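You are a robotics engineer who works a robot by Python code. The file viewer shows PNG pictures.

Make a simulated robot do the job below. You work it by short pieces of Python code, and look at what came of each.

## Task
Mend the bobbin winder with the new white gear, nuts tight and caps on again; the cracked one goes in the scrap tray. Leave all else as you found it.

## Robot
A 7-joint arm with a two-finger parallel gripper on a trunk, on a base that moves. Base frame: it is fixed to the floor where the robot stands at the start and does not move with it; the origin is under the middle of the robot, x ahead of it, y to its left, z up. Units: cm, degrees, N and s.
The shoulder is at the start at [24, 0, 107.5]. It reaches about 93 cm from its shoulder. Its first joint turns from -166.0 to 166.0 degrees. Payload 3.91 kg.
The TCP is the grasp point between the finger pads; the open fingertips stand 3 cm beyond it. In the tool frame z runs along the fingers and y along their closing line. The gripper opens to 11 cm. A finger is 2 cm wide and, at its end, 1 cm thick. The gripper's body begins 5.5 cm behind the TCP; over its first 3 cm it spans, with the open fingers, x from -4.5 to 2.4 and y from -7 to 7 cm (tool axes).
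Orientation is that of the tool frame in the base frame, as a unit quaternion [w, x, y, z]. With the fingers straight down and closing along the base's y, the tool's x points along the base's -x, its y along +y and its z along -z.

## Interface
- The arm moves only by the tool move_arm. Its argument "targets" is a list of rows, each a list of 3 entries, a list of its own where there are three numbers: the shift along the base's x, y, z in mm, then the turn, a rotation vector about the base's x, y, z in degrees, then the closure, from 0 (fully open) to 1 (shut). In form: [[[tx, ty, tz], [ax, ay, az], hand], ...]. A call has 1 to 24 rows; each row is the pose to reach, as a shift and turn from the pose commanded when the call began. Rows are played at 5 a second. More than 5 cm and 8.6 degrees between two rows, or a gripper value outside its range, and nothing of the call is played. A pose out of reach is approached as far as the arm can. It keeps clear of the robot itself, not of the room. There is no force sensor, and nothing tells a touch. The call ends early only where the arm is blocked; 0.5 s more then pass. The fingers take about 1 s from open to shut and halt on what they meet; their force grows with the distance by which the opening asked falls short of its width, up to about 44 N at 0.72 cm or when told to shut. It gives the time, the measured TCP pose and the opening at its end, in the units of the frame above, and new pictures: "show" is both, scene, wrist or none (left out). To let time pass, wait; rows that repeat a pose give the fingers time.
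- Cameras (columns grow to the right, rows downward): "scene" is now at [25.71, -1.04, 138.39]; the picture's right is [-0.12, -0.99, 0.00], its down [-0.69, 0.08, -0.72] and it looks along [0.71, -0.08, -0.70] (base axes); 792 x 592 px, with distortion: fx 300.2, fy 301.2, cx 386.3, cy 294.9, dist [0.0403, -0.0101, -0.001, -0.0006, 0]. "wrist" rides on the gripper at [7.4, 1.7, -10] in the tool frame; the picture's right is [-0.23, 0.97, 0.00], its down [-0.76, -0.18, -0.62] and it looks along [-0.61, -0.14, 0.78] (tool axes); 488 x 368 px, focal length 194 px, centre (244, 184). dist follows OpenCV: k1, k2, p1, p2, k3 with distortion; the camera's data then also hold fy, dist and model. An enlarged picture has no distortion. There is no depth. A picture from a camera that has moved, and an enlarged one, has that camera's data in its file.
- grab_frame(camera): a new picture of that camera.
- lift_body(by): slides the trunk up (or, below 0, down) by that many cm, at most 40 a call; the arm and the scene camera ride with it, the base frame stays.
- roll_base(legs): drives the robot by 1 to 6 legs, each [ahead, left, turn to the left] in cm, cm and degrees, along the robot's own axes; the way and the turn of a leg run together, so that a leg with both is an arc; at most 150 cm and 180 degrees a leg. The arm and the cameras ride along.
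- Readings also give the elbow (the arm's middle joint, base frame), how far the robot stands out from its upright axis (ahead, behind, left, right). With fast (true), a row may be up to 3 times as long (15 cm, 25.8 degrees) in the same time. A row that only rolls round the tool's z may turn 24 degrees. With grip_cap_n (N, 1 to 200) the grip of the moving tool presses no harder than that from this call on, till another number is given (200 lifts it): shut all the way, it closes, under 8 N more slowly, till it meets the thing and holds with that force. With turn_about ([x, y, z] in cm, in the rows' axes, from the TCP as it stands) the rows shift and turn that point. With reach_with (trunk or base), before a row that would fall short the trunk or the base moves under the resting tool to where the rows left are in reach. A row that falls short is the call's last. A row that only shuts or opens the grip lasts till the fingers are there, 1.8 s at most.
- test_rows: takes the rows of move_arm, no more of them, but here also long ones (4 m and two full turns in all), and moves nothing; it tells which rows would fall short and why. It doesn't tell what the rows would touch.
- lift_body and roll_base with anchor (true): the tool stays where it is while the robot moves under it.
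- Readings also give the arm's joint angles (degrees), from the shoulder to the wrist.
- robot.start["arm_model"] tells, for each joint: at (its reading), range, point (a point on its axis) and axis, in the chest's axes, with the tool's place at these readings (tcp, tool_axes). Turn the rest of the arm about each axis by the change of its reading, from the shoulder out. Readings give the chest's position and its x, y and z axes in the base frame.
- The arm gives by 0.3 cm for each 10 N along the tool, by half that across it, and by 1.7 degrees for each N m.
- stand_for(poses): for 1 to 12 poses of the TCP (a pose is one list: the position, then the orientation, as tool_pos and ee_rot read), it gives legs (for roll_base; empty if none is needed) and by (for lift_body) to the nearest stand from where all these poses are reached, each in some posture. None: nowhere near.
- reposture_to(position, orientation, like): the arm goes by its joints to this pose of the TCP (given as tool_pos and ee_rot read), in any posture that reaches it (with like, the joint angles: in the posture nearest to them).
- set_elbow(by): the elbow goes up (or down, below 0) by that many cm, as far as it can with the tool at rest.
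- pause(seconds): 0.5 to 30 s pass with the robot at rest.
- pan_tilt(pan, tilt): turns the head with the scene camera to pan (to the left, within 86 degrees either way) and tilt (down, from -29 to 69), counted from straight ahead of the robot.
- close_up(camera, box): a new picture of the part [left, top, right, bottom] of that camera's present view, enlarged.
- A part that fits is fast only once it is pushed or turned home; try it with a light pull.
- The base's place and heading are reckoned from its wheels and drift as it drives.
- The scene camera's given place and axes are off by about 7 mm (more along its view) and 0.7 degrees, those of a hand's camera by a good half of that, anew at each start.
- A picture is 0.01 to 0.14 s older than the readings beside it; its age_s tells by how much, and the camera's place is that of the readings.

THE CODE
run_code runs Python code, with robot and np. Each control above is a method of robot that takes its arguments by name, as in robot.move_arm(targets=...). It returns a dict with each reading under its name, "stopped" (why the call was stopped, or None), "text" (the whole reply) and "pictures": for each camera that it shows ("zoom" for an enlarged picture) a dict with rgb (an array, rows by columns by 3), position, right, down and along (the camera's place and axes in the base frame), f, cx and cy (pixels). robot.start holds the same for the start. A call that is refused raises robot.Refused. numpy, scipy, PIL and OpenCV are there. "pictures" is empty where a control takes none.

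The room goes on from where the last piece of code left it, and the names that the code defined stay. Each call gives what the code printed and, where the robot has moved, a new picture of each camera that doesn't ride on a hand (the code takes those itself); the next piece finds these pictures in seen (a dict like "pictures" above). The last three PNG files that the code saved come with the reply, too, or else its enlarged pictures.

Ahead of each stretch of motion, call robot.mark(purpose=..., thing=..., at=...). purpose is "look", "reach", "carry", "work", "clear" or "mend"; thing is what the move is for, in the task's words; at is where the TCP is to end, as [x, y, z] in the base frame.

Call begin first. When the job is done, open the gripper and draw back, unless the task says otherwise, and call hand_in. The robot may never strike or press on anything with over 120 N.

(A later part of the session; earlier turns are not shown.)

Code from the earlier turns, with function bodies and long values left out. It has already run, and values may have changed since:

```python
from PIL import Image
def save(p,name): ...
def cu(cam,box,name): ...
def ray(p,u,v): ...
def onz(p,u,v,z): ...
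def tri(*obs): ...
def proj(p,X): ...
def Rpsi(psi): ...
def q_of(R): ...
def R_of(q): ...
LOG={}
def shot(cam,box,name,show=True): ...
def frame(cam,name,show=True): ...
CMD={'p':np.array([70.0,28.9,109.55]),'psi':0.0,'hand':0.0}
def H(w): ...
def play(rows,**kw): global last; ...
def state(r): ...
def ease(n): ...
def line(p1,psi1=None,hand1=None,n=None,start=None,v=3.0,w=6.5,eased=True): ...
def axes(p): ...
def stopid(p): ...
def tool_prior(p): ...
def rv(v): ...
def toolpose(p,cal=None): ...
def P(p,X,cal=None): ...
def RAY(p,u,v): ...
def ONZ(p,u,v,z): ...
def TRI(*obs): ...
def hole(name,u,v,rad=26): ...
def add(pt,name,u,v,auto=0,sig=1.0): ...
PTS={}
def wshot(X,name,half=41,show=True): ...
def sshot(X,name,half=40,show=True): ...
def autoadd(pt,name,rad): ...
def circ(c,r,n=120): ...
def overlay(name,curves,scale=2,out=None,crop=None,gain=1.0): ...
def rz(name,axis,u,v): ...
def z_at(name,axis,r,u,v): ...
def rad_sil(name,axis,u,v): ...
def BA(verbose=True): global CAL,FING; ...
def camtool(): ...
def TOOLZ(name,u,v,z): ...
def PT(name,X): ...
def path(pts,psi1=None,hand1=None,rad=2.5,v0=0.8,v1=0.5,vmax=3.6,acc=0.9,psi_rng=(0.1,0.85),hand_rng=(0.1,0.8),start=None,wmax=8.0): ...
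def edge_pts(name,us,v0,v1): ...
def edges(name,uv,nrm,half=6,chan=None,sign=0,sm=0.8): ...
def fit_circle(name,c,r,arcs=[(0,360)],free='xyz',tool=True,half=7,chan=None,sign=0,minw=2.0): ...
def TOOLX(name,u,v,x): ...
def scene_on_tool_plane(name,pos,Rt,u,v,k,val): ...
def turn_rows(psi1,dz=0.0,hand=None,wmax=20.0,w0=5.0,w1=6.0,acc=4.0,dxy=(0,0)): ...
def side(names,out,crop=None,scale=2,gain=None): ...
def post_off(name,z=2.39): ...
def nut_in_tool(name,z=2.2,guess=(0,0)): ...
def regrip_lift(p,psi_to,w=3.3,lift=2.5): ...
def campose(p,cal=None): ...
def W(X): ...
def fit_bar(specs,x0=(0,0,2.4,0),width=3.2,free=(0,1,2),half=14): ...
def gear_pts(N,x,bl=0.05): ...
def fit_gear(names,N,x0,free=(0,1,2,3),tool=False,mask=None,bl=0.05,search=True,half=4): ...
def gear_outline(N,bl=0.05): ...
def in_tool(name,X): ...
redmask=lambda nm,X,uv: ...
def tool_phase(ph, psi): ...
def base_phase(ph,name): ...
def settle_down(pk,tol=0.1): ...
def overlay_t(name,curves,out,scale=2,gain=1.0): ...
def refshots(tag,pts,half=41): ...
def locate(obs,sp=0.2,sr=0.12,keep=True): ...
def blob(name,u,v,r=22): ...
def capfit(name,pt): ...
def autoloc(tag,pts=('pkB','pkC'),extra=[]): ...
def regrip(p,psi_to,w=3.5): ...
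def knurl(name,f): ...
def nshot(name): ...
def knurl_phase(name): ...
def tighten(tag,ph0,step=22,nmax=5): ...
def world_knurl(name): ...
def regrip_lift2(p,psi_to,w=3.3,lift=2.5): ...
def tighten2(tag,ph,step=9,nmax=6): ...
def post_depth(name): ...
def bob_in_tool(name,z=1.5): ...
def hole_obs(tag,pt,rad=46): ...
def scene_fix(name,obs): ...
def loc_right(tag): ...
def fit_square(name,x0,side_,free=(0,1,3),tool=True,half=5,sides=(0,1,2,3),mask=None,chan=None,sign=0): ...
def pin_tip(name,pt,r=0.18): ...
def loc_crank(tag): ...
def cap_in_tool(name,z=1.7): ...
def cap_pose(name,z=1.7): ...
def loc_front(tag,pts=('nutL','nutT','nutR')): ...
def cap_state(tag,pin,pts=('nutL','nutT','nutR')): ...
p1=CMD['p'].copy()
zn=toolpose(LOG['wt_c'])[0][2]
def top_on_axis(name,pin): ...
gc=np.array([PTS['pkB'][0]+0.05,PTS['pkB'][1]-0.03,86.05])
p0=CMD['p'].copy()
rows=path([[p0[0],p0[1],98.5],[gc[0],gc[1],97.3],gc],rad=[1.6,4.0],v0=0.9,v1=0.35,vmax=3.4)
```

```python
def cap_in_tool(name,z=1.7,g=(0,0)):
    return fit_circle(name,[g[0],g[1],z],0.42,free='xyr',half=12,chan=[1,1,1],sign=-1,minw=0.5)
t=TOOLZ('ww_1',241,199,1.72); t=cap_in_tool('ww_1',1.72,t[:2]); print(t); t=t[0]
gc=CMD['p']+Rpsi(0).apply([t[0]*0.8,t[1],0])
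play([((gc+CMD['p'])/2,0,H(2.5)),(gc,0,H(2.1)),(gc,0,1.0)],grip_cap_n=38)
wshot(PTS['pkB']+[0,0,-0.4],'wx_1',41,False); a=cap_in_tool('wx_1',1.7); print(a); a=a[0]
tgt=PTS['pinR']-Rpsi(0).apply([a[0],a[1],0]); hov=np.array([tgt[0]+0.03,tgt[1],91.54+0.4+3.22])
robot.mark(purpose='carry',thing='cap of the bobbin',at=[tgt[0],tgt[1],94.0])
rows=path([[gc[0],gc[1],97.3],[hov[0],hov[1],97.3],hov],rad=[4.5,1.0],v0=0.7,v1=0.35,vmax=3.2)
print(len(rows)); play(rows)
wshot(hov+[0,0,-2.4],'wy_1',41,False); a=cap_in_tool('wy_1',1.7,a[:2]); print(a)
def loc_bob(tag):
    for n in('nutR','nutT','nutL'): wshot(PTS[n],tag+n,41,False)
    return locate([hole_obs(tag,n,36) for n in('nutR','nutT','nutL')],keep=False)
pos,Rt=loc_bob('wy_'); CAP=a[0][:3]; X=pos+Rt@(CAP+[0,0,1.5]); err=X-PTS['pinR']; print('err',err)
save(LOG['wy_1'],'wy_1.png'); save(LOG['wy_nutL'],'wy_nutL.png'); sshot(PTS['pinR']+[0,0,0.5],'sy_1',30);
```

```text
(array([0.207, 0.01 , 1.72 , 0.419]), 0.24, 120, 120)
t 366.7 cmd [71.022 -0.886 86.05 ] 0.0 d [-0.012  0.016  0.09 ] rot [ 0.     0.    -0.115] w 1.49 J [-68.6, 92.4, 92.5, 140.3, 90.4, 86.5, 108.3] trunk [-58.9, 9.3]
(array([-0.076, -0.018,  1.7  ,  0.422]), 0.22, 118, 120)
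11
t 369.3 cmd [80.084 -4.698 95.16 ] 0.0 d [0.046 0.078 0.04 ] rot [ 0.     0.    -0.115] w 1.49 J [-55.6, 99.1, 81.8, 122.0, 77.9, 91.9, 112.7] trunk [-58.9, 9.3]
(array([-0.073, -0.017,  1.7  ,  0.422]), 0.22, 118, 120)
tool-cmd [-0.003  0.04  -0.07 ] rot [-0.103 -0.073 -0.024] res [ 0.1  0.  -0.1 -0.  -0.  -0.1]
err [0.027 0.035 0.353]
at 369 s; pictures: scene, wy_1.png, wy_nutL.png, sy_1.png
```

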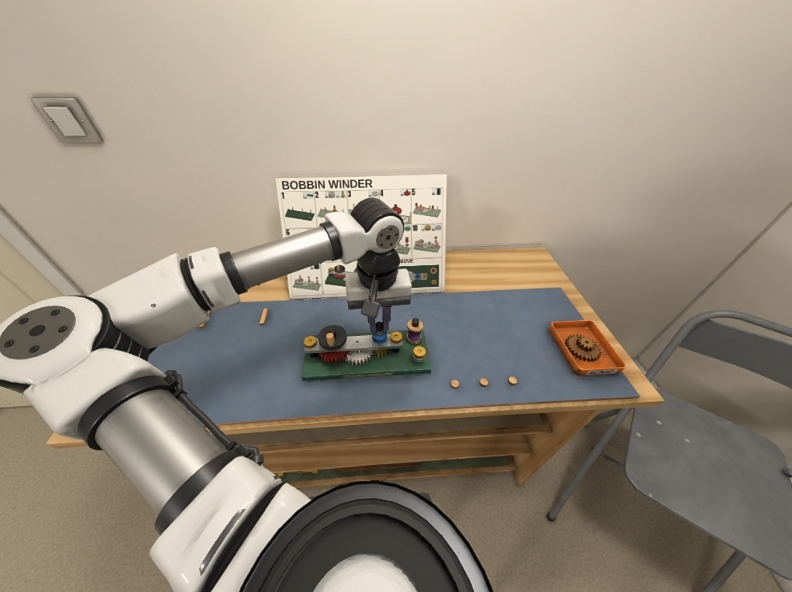

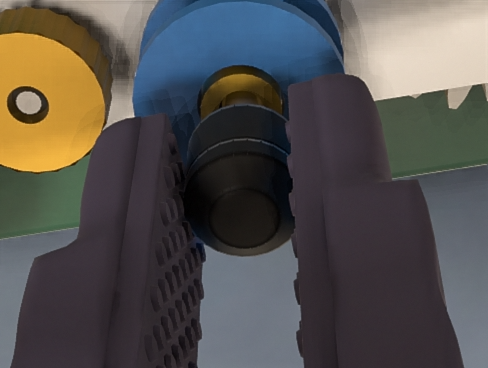

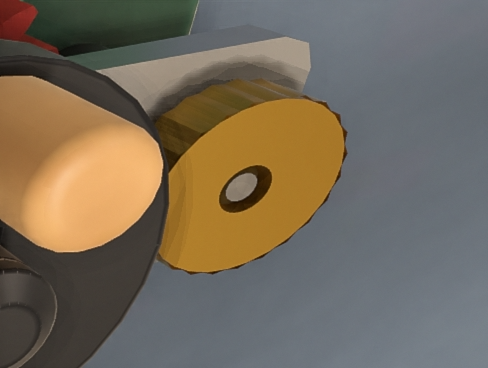

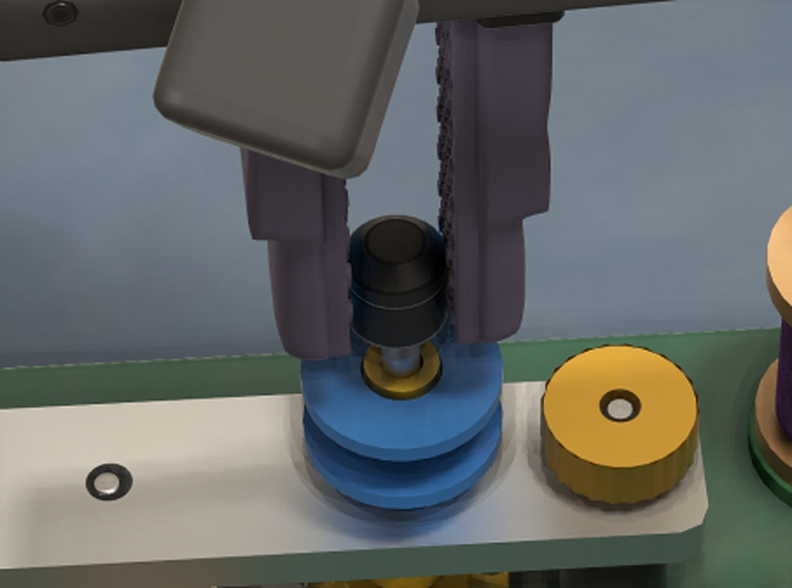

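```python
robot.mark(purpose='work',thing='cap of the bobbin',at=[80.07,-4.72,93.96])
p1=CMD['p']+[-0.015,-0.025,0]
play([(np.array([p1[0],p1[1],z]),0,1.0) for z in(94.95,94.7,94.45,94.2,93.95,93.7)])
def cap_state2(tag):
    pos,Rt=loc_bob(tag); wshot(PTS['pinR']+[0,0,0.4],tag+'c',41,False); X,a=top_on_axis(tag+'c','pinR'); print('tool z',pos[2],'top',X,a); return pos[2],X[2]
zt_,top=cap_state2('wz_')
if top<92.55:
    play([(np.array([p1[0],p1[1],z]),0,1.0) for z in(93.45,93.2)])
    zn,top=cap_state2('wA__')
    play([(np.array([p1[0],p1[1],z]),0,1.0) for z in(zn-0.25,zn+0.16)])
    cap_state2('wB__'); save(LOG['wB__c'],'wB__c.png')
```

```text
t 370.8 cmd [80.069 -4.723 93.7  ] 0.0 d [0.091 0.143 0.33 ] rot [ 0.    -0.115 -0.115] w 1.49 J [-55.4, 98.4, 83.2, 122.4, 79.3, 91.1, 112.4] trunk [-58.9, 9.3]
tool-cmd [0.015 0.048 0.301] rot [-0.106  0.074  0.026] res [-0.   0.1 -0.  -0.1  0.  -0. ]
tool z 94.00102297159205 top [80.136 -4.692 92.334] [-0.062 -0.016  1.68   0.422]
t 371.4 cmd [80.069 -4.723 93.2  ] 0.0 d [ 0.011 -0.037  0.88 ] rot [-0.229 -0.458  0.   ] w 1.49 J [-55.5, 98.2, 83.3, 122.6, 79.7, 90.9, 112.4] trunk [-58.9, 9.3]
tool-cmd [-0.003  0.029  0.704] rot [-0.178 -0.328  0.016] res [-0.1  0.   0.  -0.1  0.1  0.1]
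tool z 93.90385758428165 top [80.131 -4.712 92.233] [-0.061 -0.015  1.68   0.422]
t 372.0 cmd [80.069 -4.723 94.064] 0.0 d [ 0.031 -0.037  0.016] rot [-0.115 -0.115  0.   ] w 1.49 J [-55.5, 98.4, 83.1, 122.5, 79.3, 91.0, 112.4] trunk [-58.9, 9.3]
tool-cmd [ 0.029  0.033 -0.159] rot [-0.161  0.091  0.004] res [-0.3  0.1  0.3 -0.1  0.  -0. ]
tool z 93.9053205010542 top [80.134 -4.702 92.264] [-0.062 -0.014  1.68   0.422]
at 372 s; pictures: scene, wB__c.png
```

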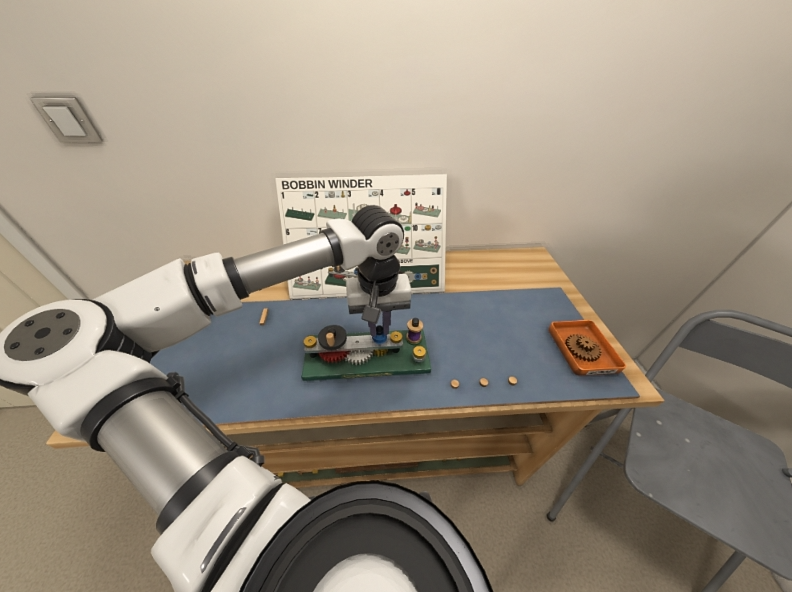

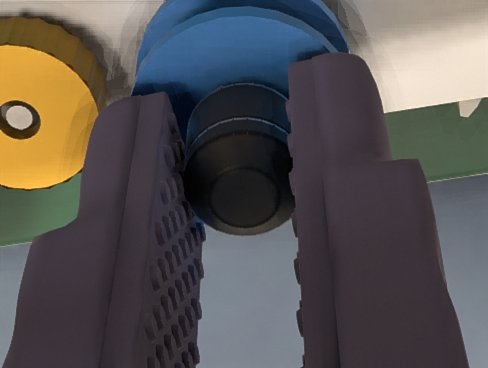

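```python
robot.mark(purpose='clear',thing='bobbin winder',at=[71,24,108])
play([(CMD['p']-[0,0,0.15],0,H(3.0))])
p0=CMD['p'].copy()
play(path([[p0[0],p0[1],102.5],[71,24,108]],hand1=0.0,rad=[4.0],v0=1.0,v1=1.0,vmax=4.2,hand_rng=(0.15,0.8)))
shot('scene',[298,312,378,372],'sE1',False); shot('scene',[358,310,438,370],'sE2',False)
Image.fromarray(np.vstack([np.hstack([LOG['sA1']['rgb'],LOG['sA2']['rgb']]),np.hstack([LOG['sE1']['rgb'],LOG['sE2']['rgb']])])).save('cmp.png')
sshot([75,-48,84],'sE3',50); shot('scene',[170,240,660,440],'sE4');
```

```text
t 372.8 cmd [80.069 -4.723 93.914] 0.0 d [-0.169  0.053  0.176] rot [-0.115  0.     0.   ] w 2.98 J [-55.7, 98.4, 83.1, 122.6, 79.2, 91.1, 112.5] trunk [-58.9, 9.3]
t 375.8 cmd [ 71.  24. 108.] 0.0 d [-0.09  0.1   0.15] rot [-0.115  0.115 -0.229] w 10.89 J [-99.1, 105.1, 65.6, 115.2, 65.0, 104.5, 157.5] trunk [-58.9, 9.3]
at 376 s; pictures: scene, cmp.png, sE3.png, sE4.png
```

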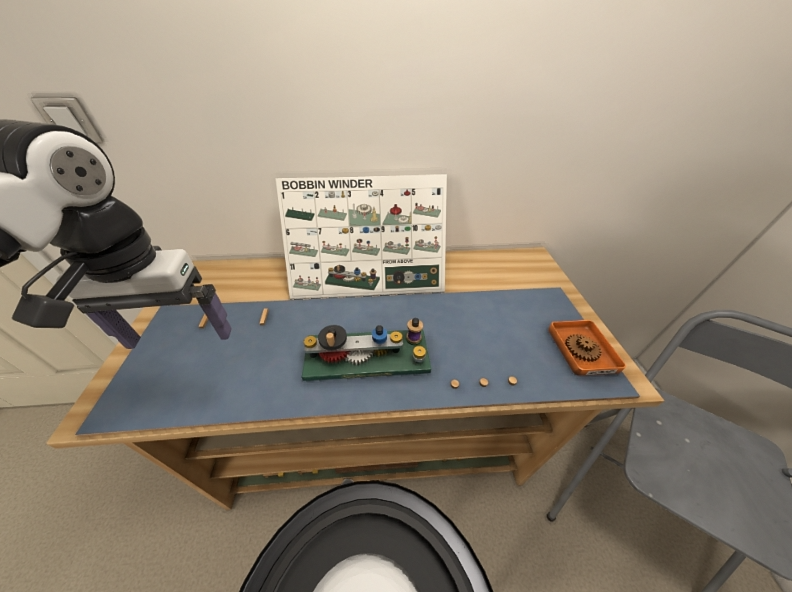

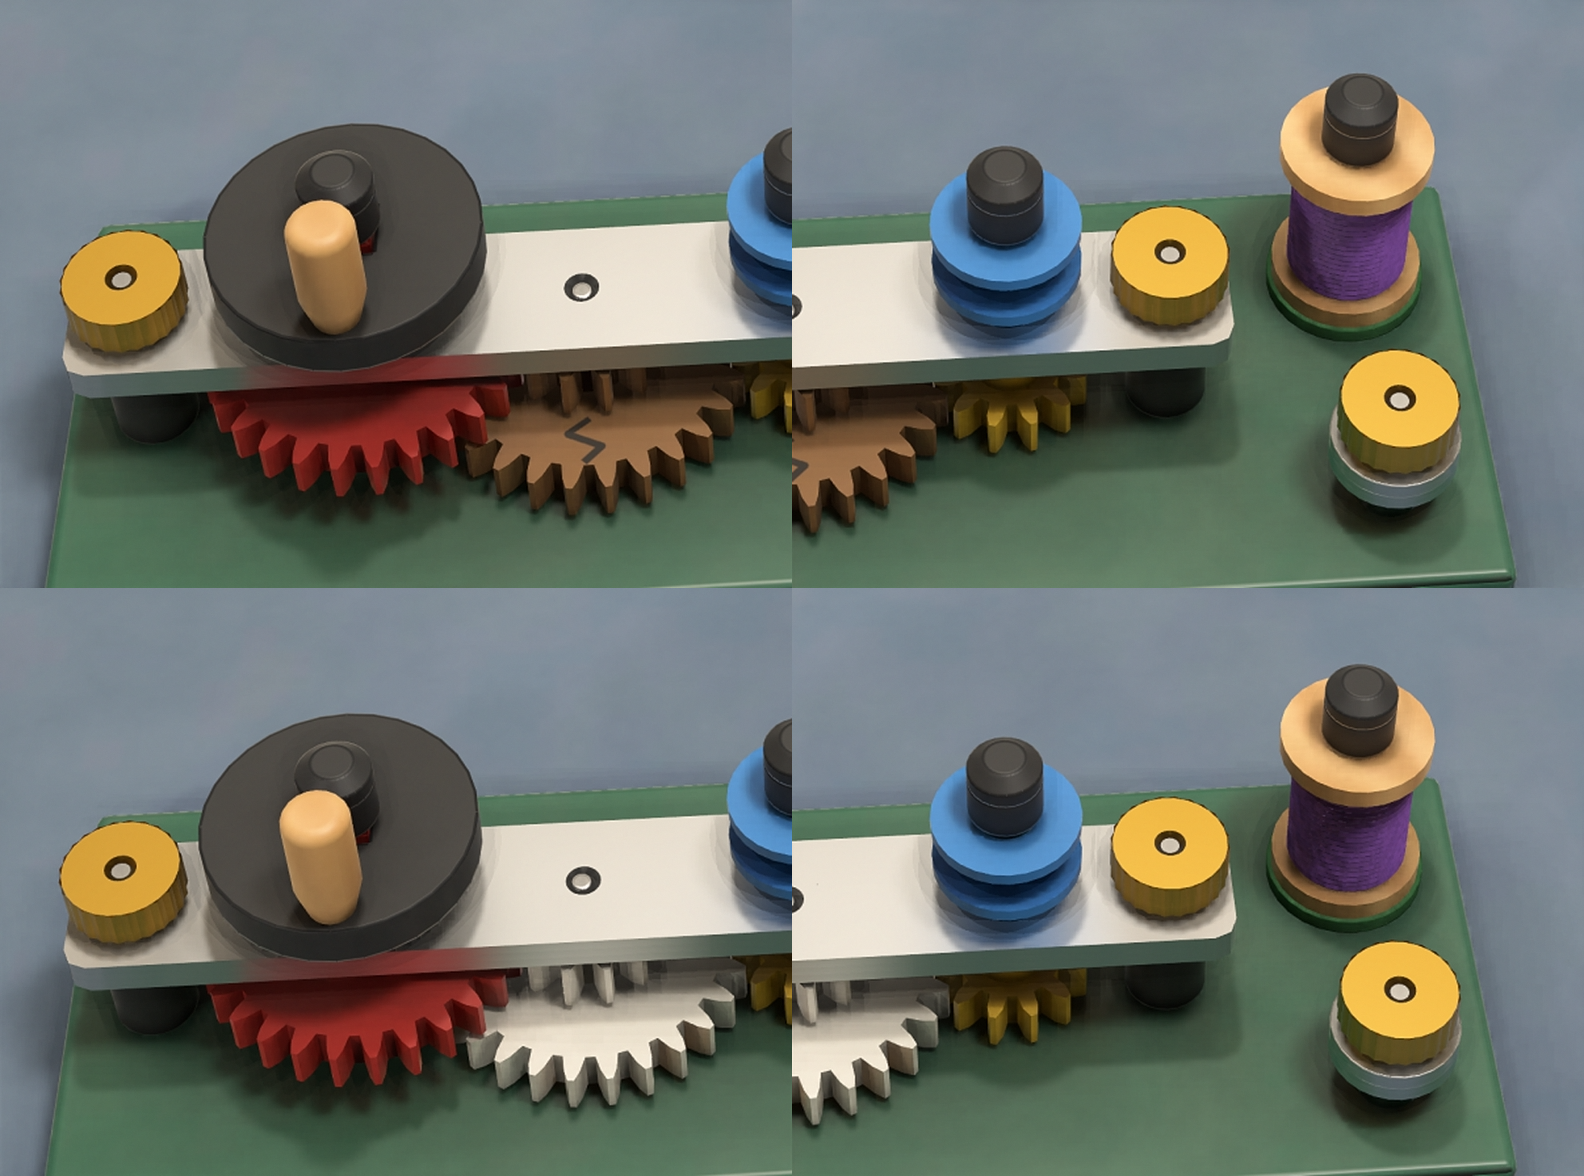

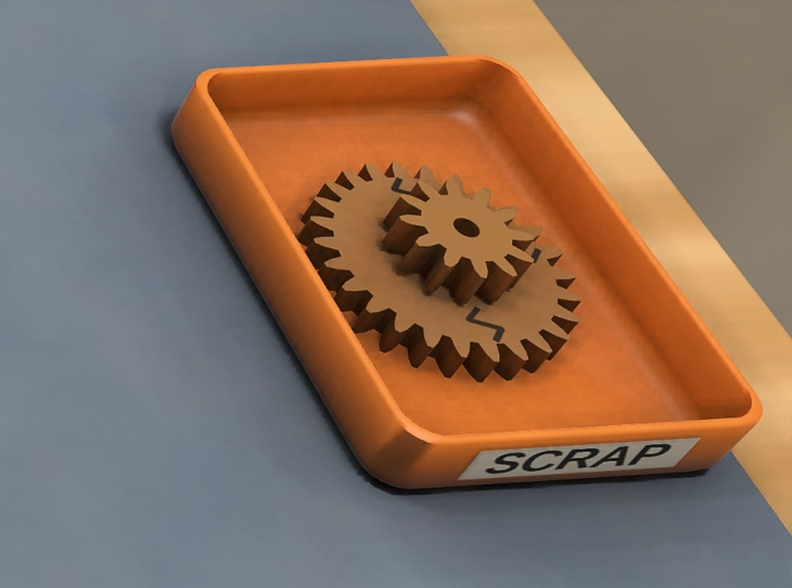

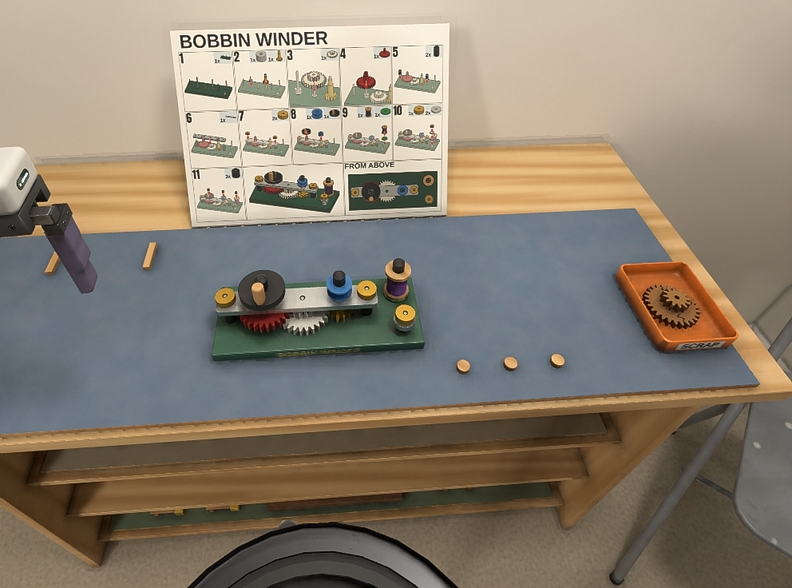

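Request:
hand_in()

```text
Handed in.
```

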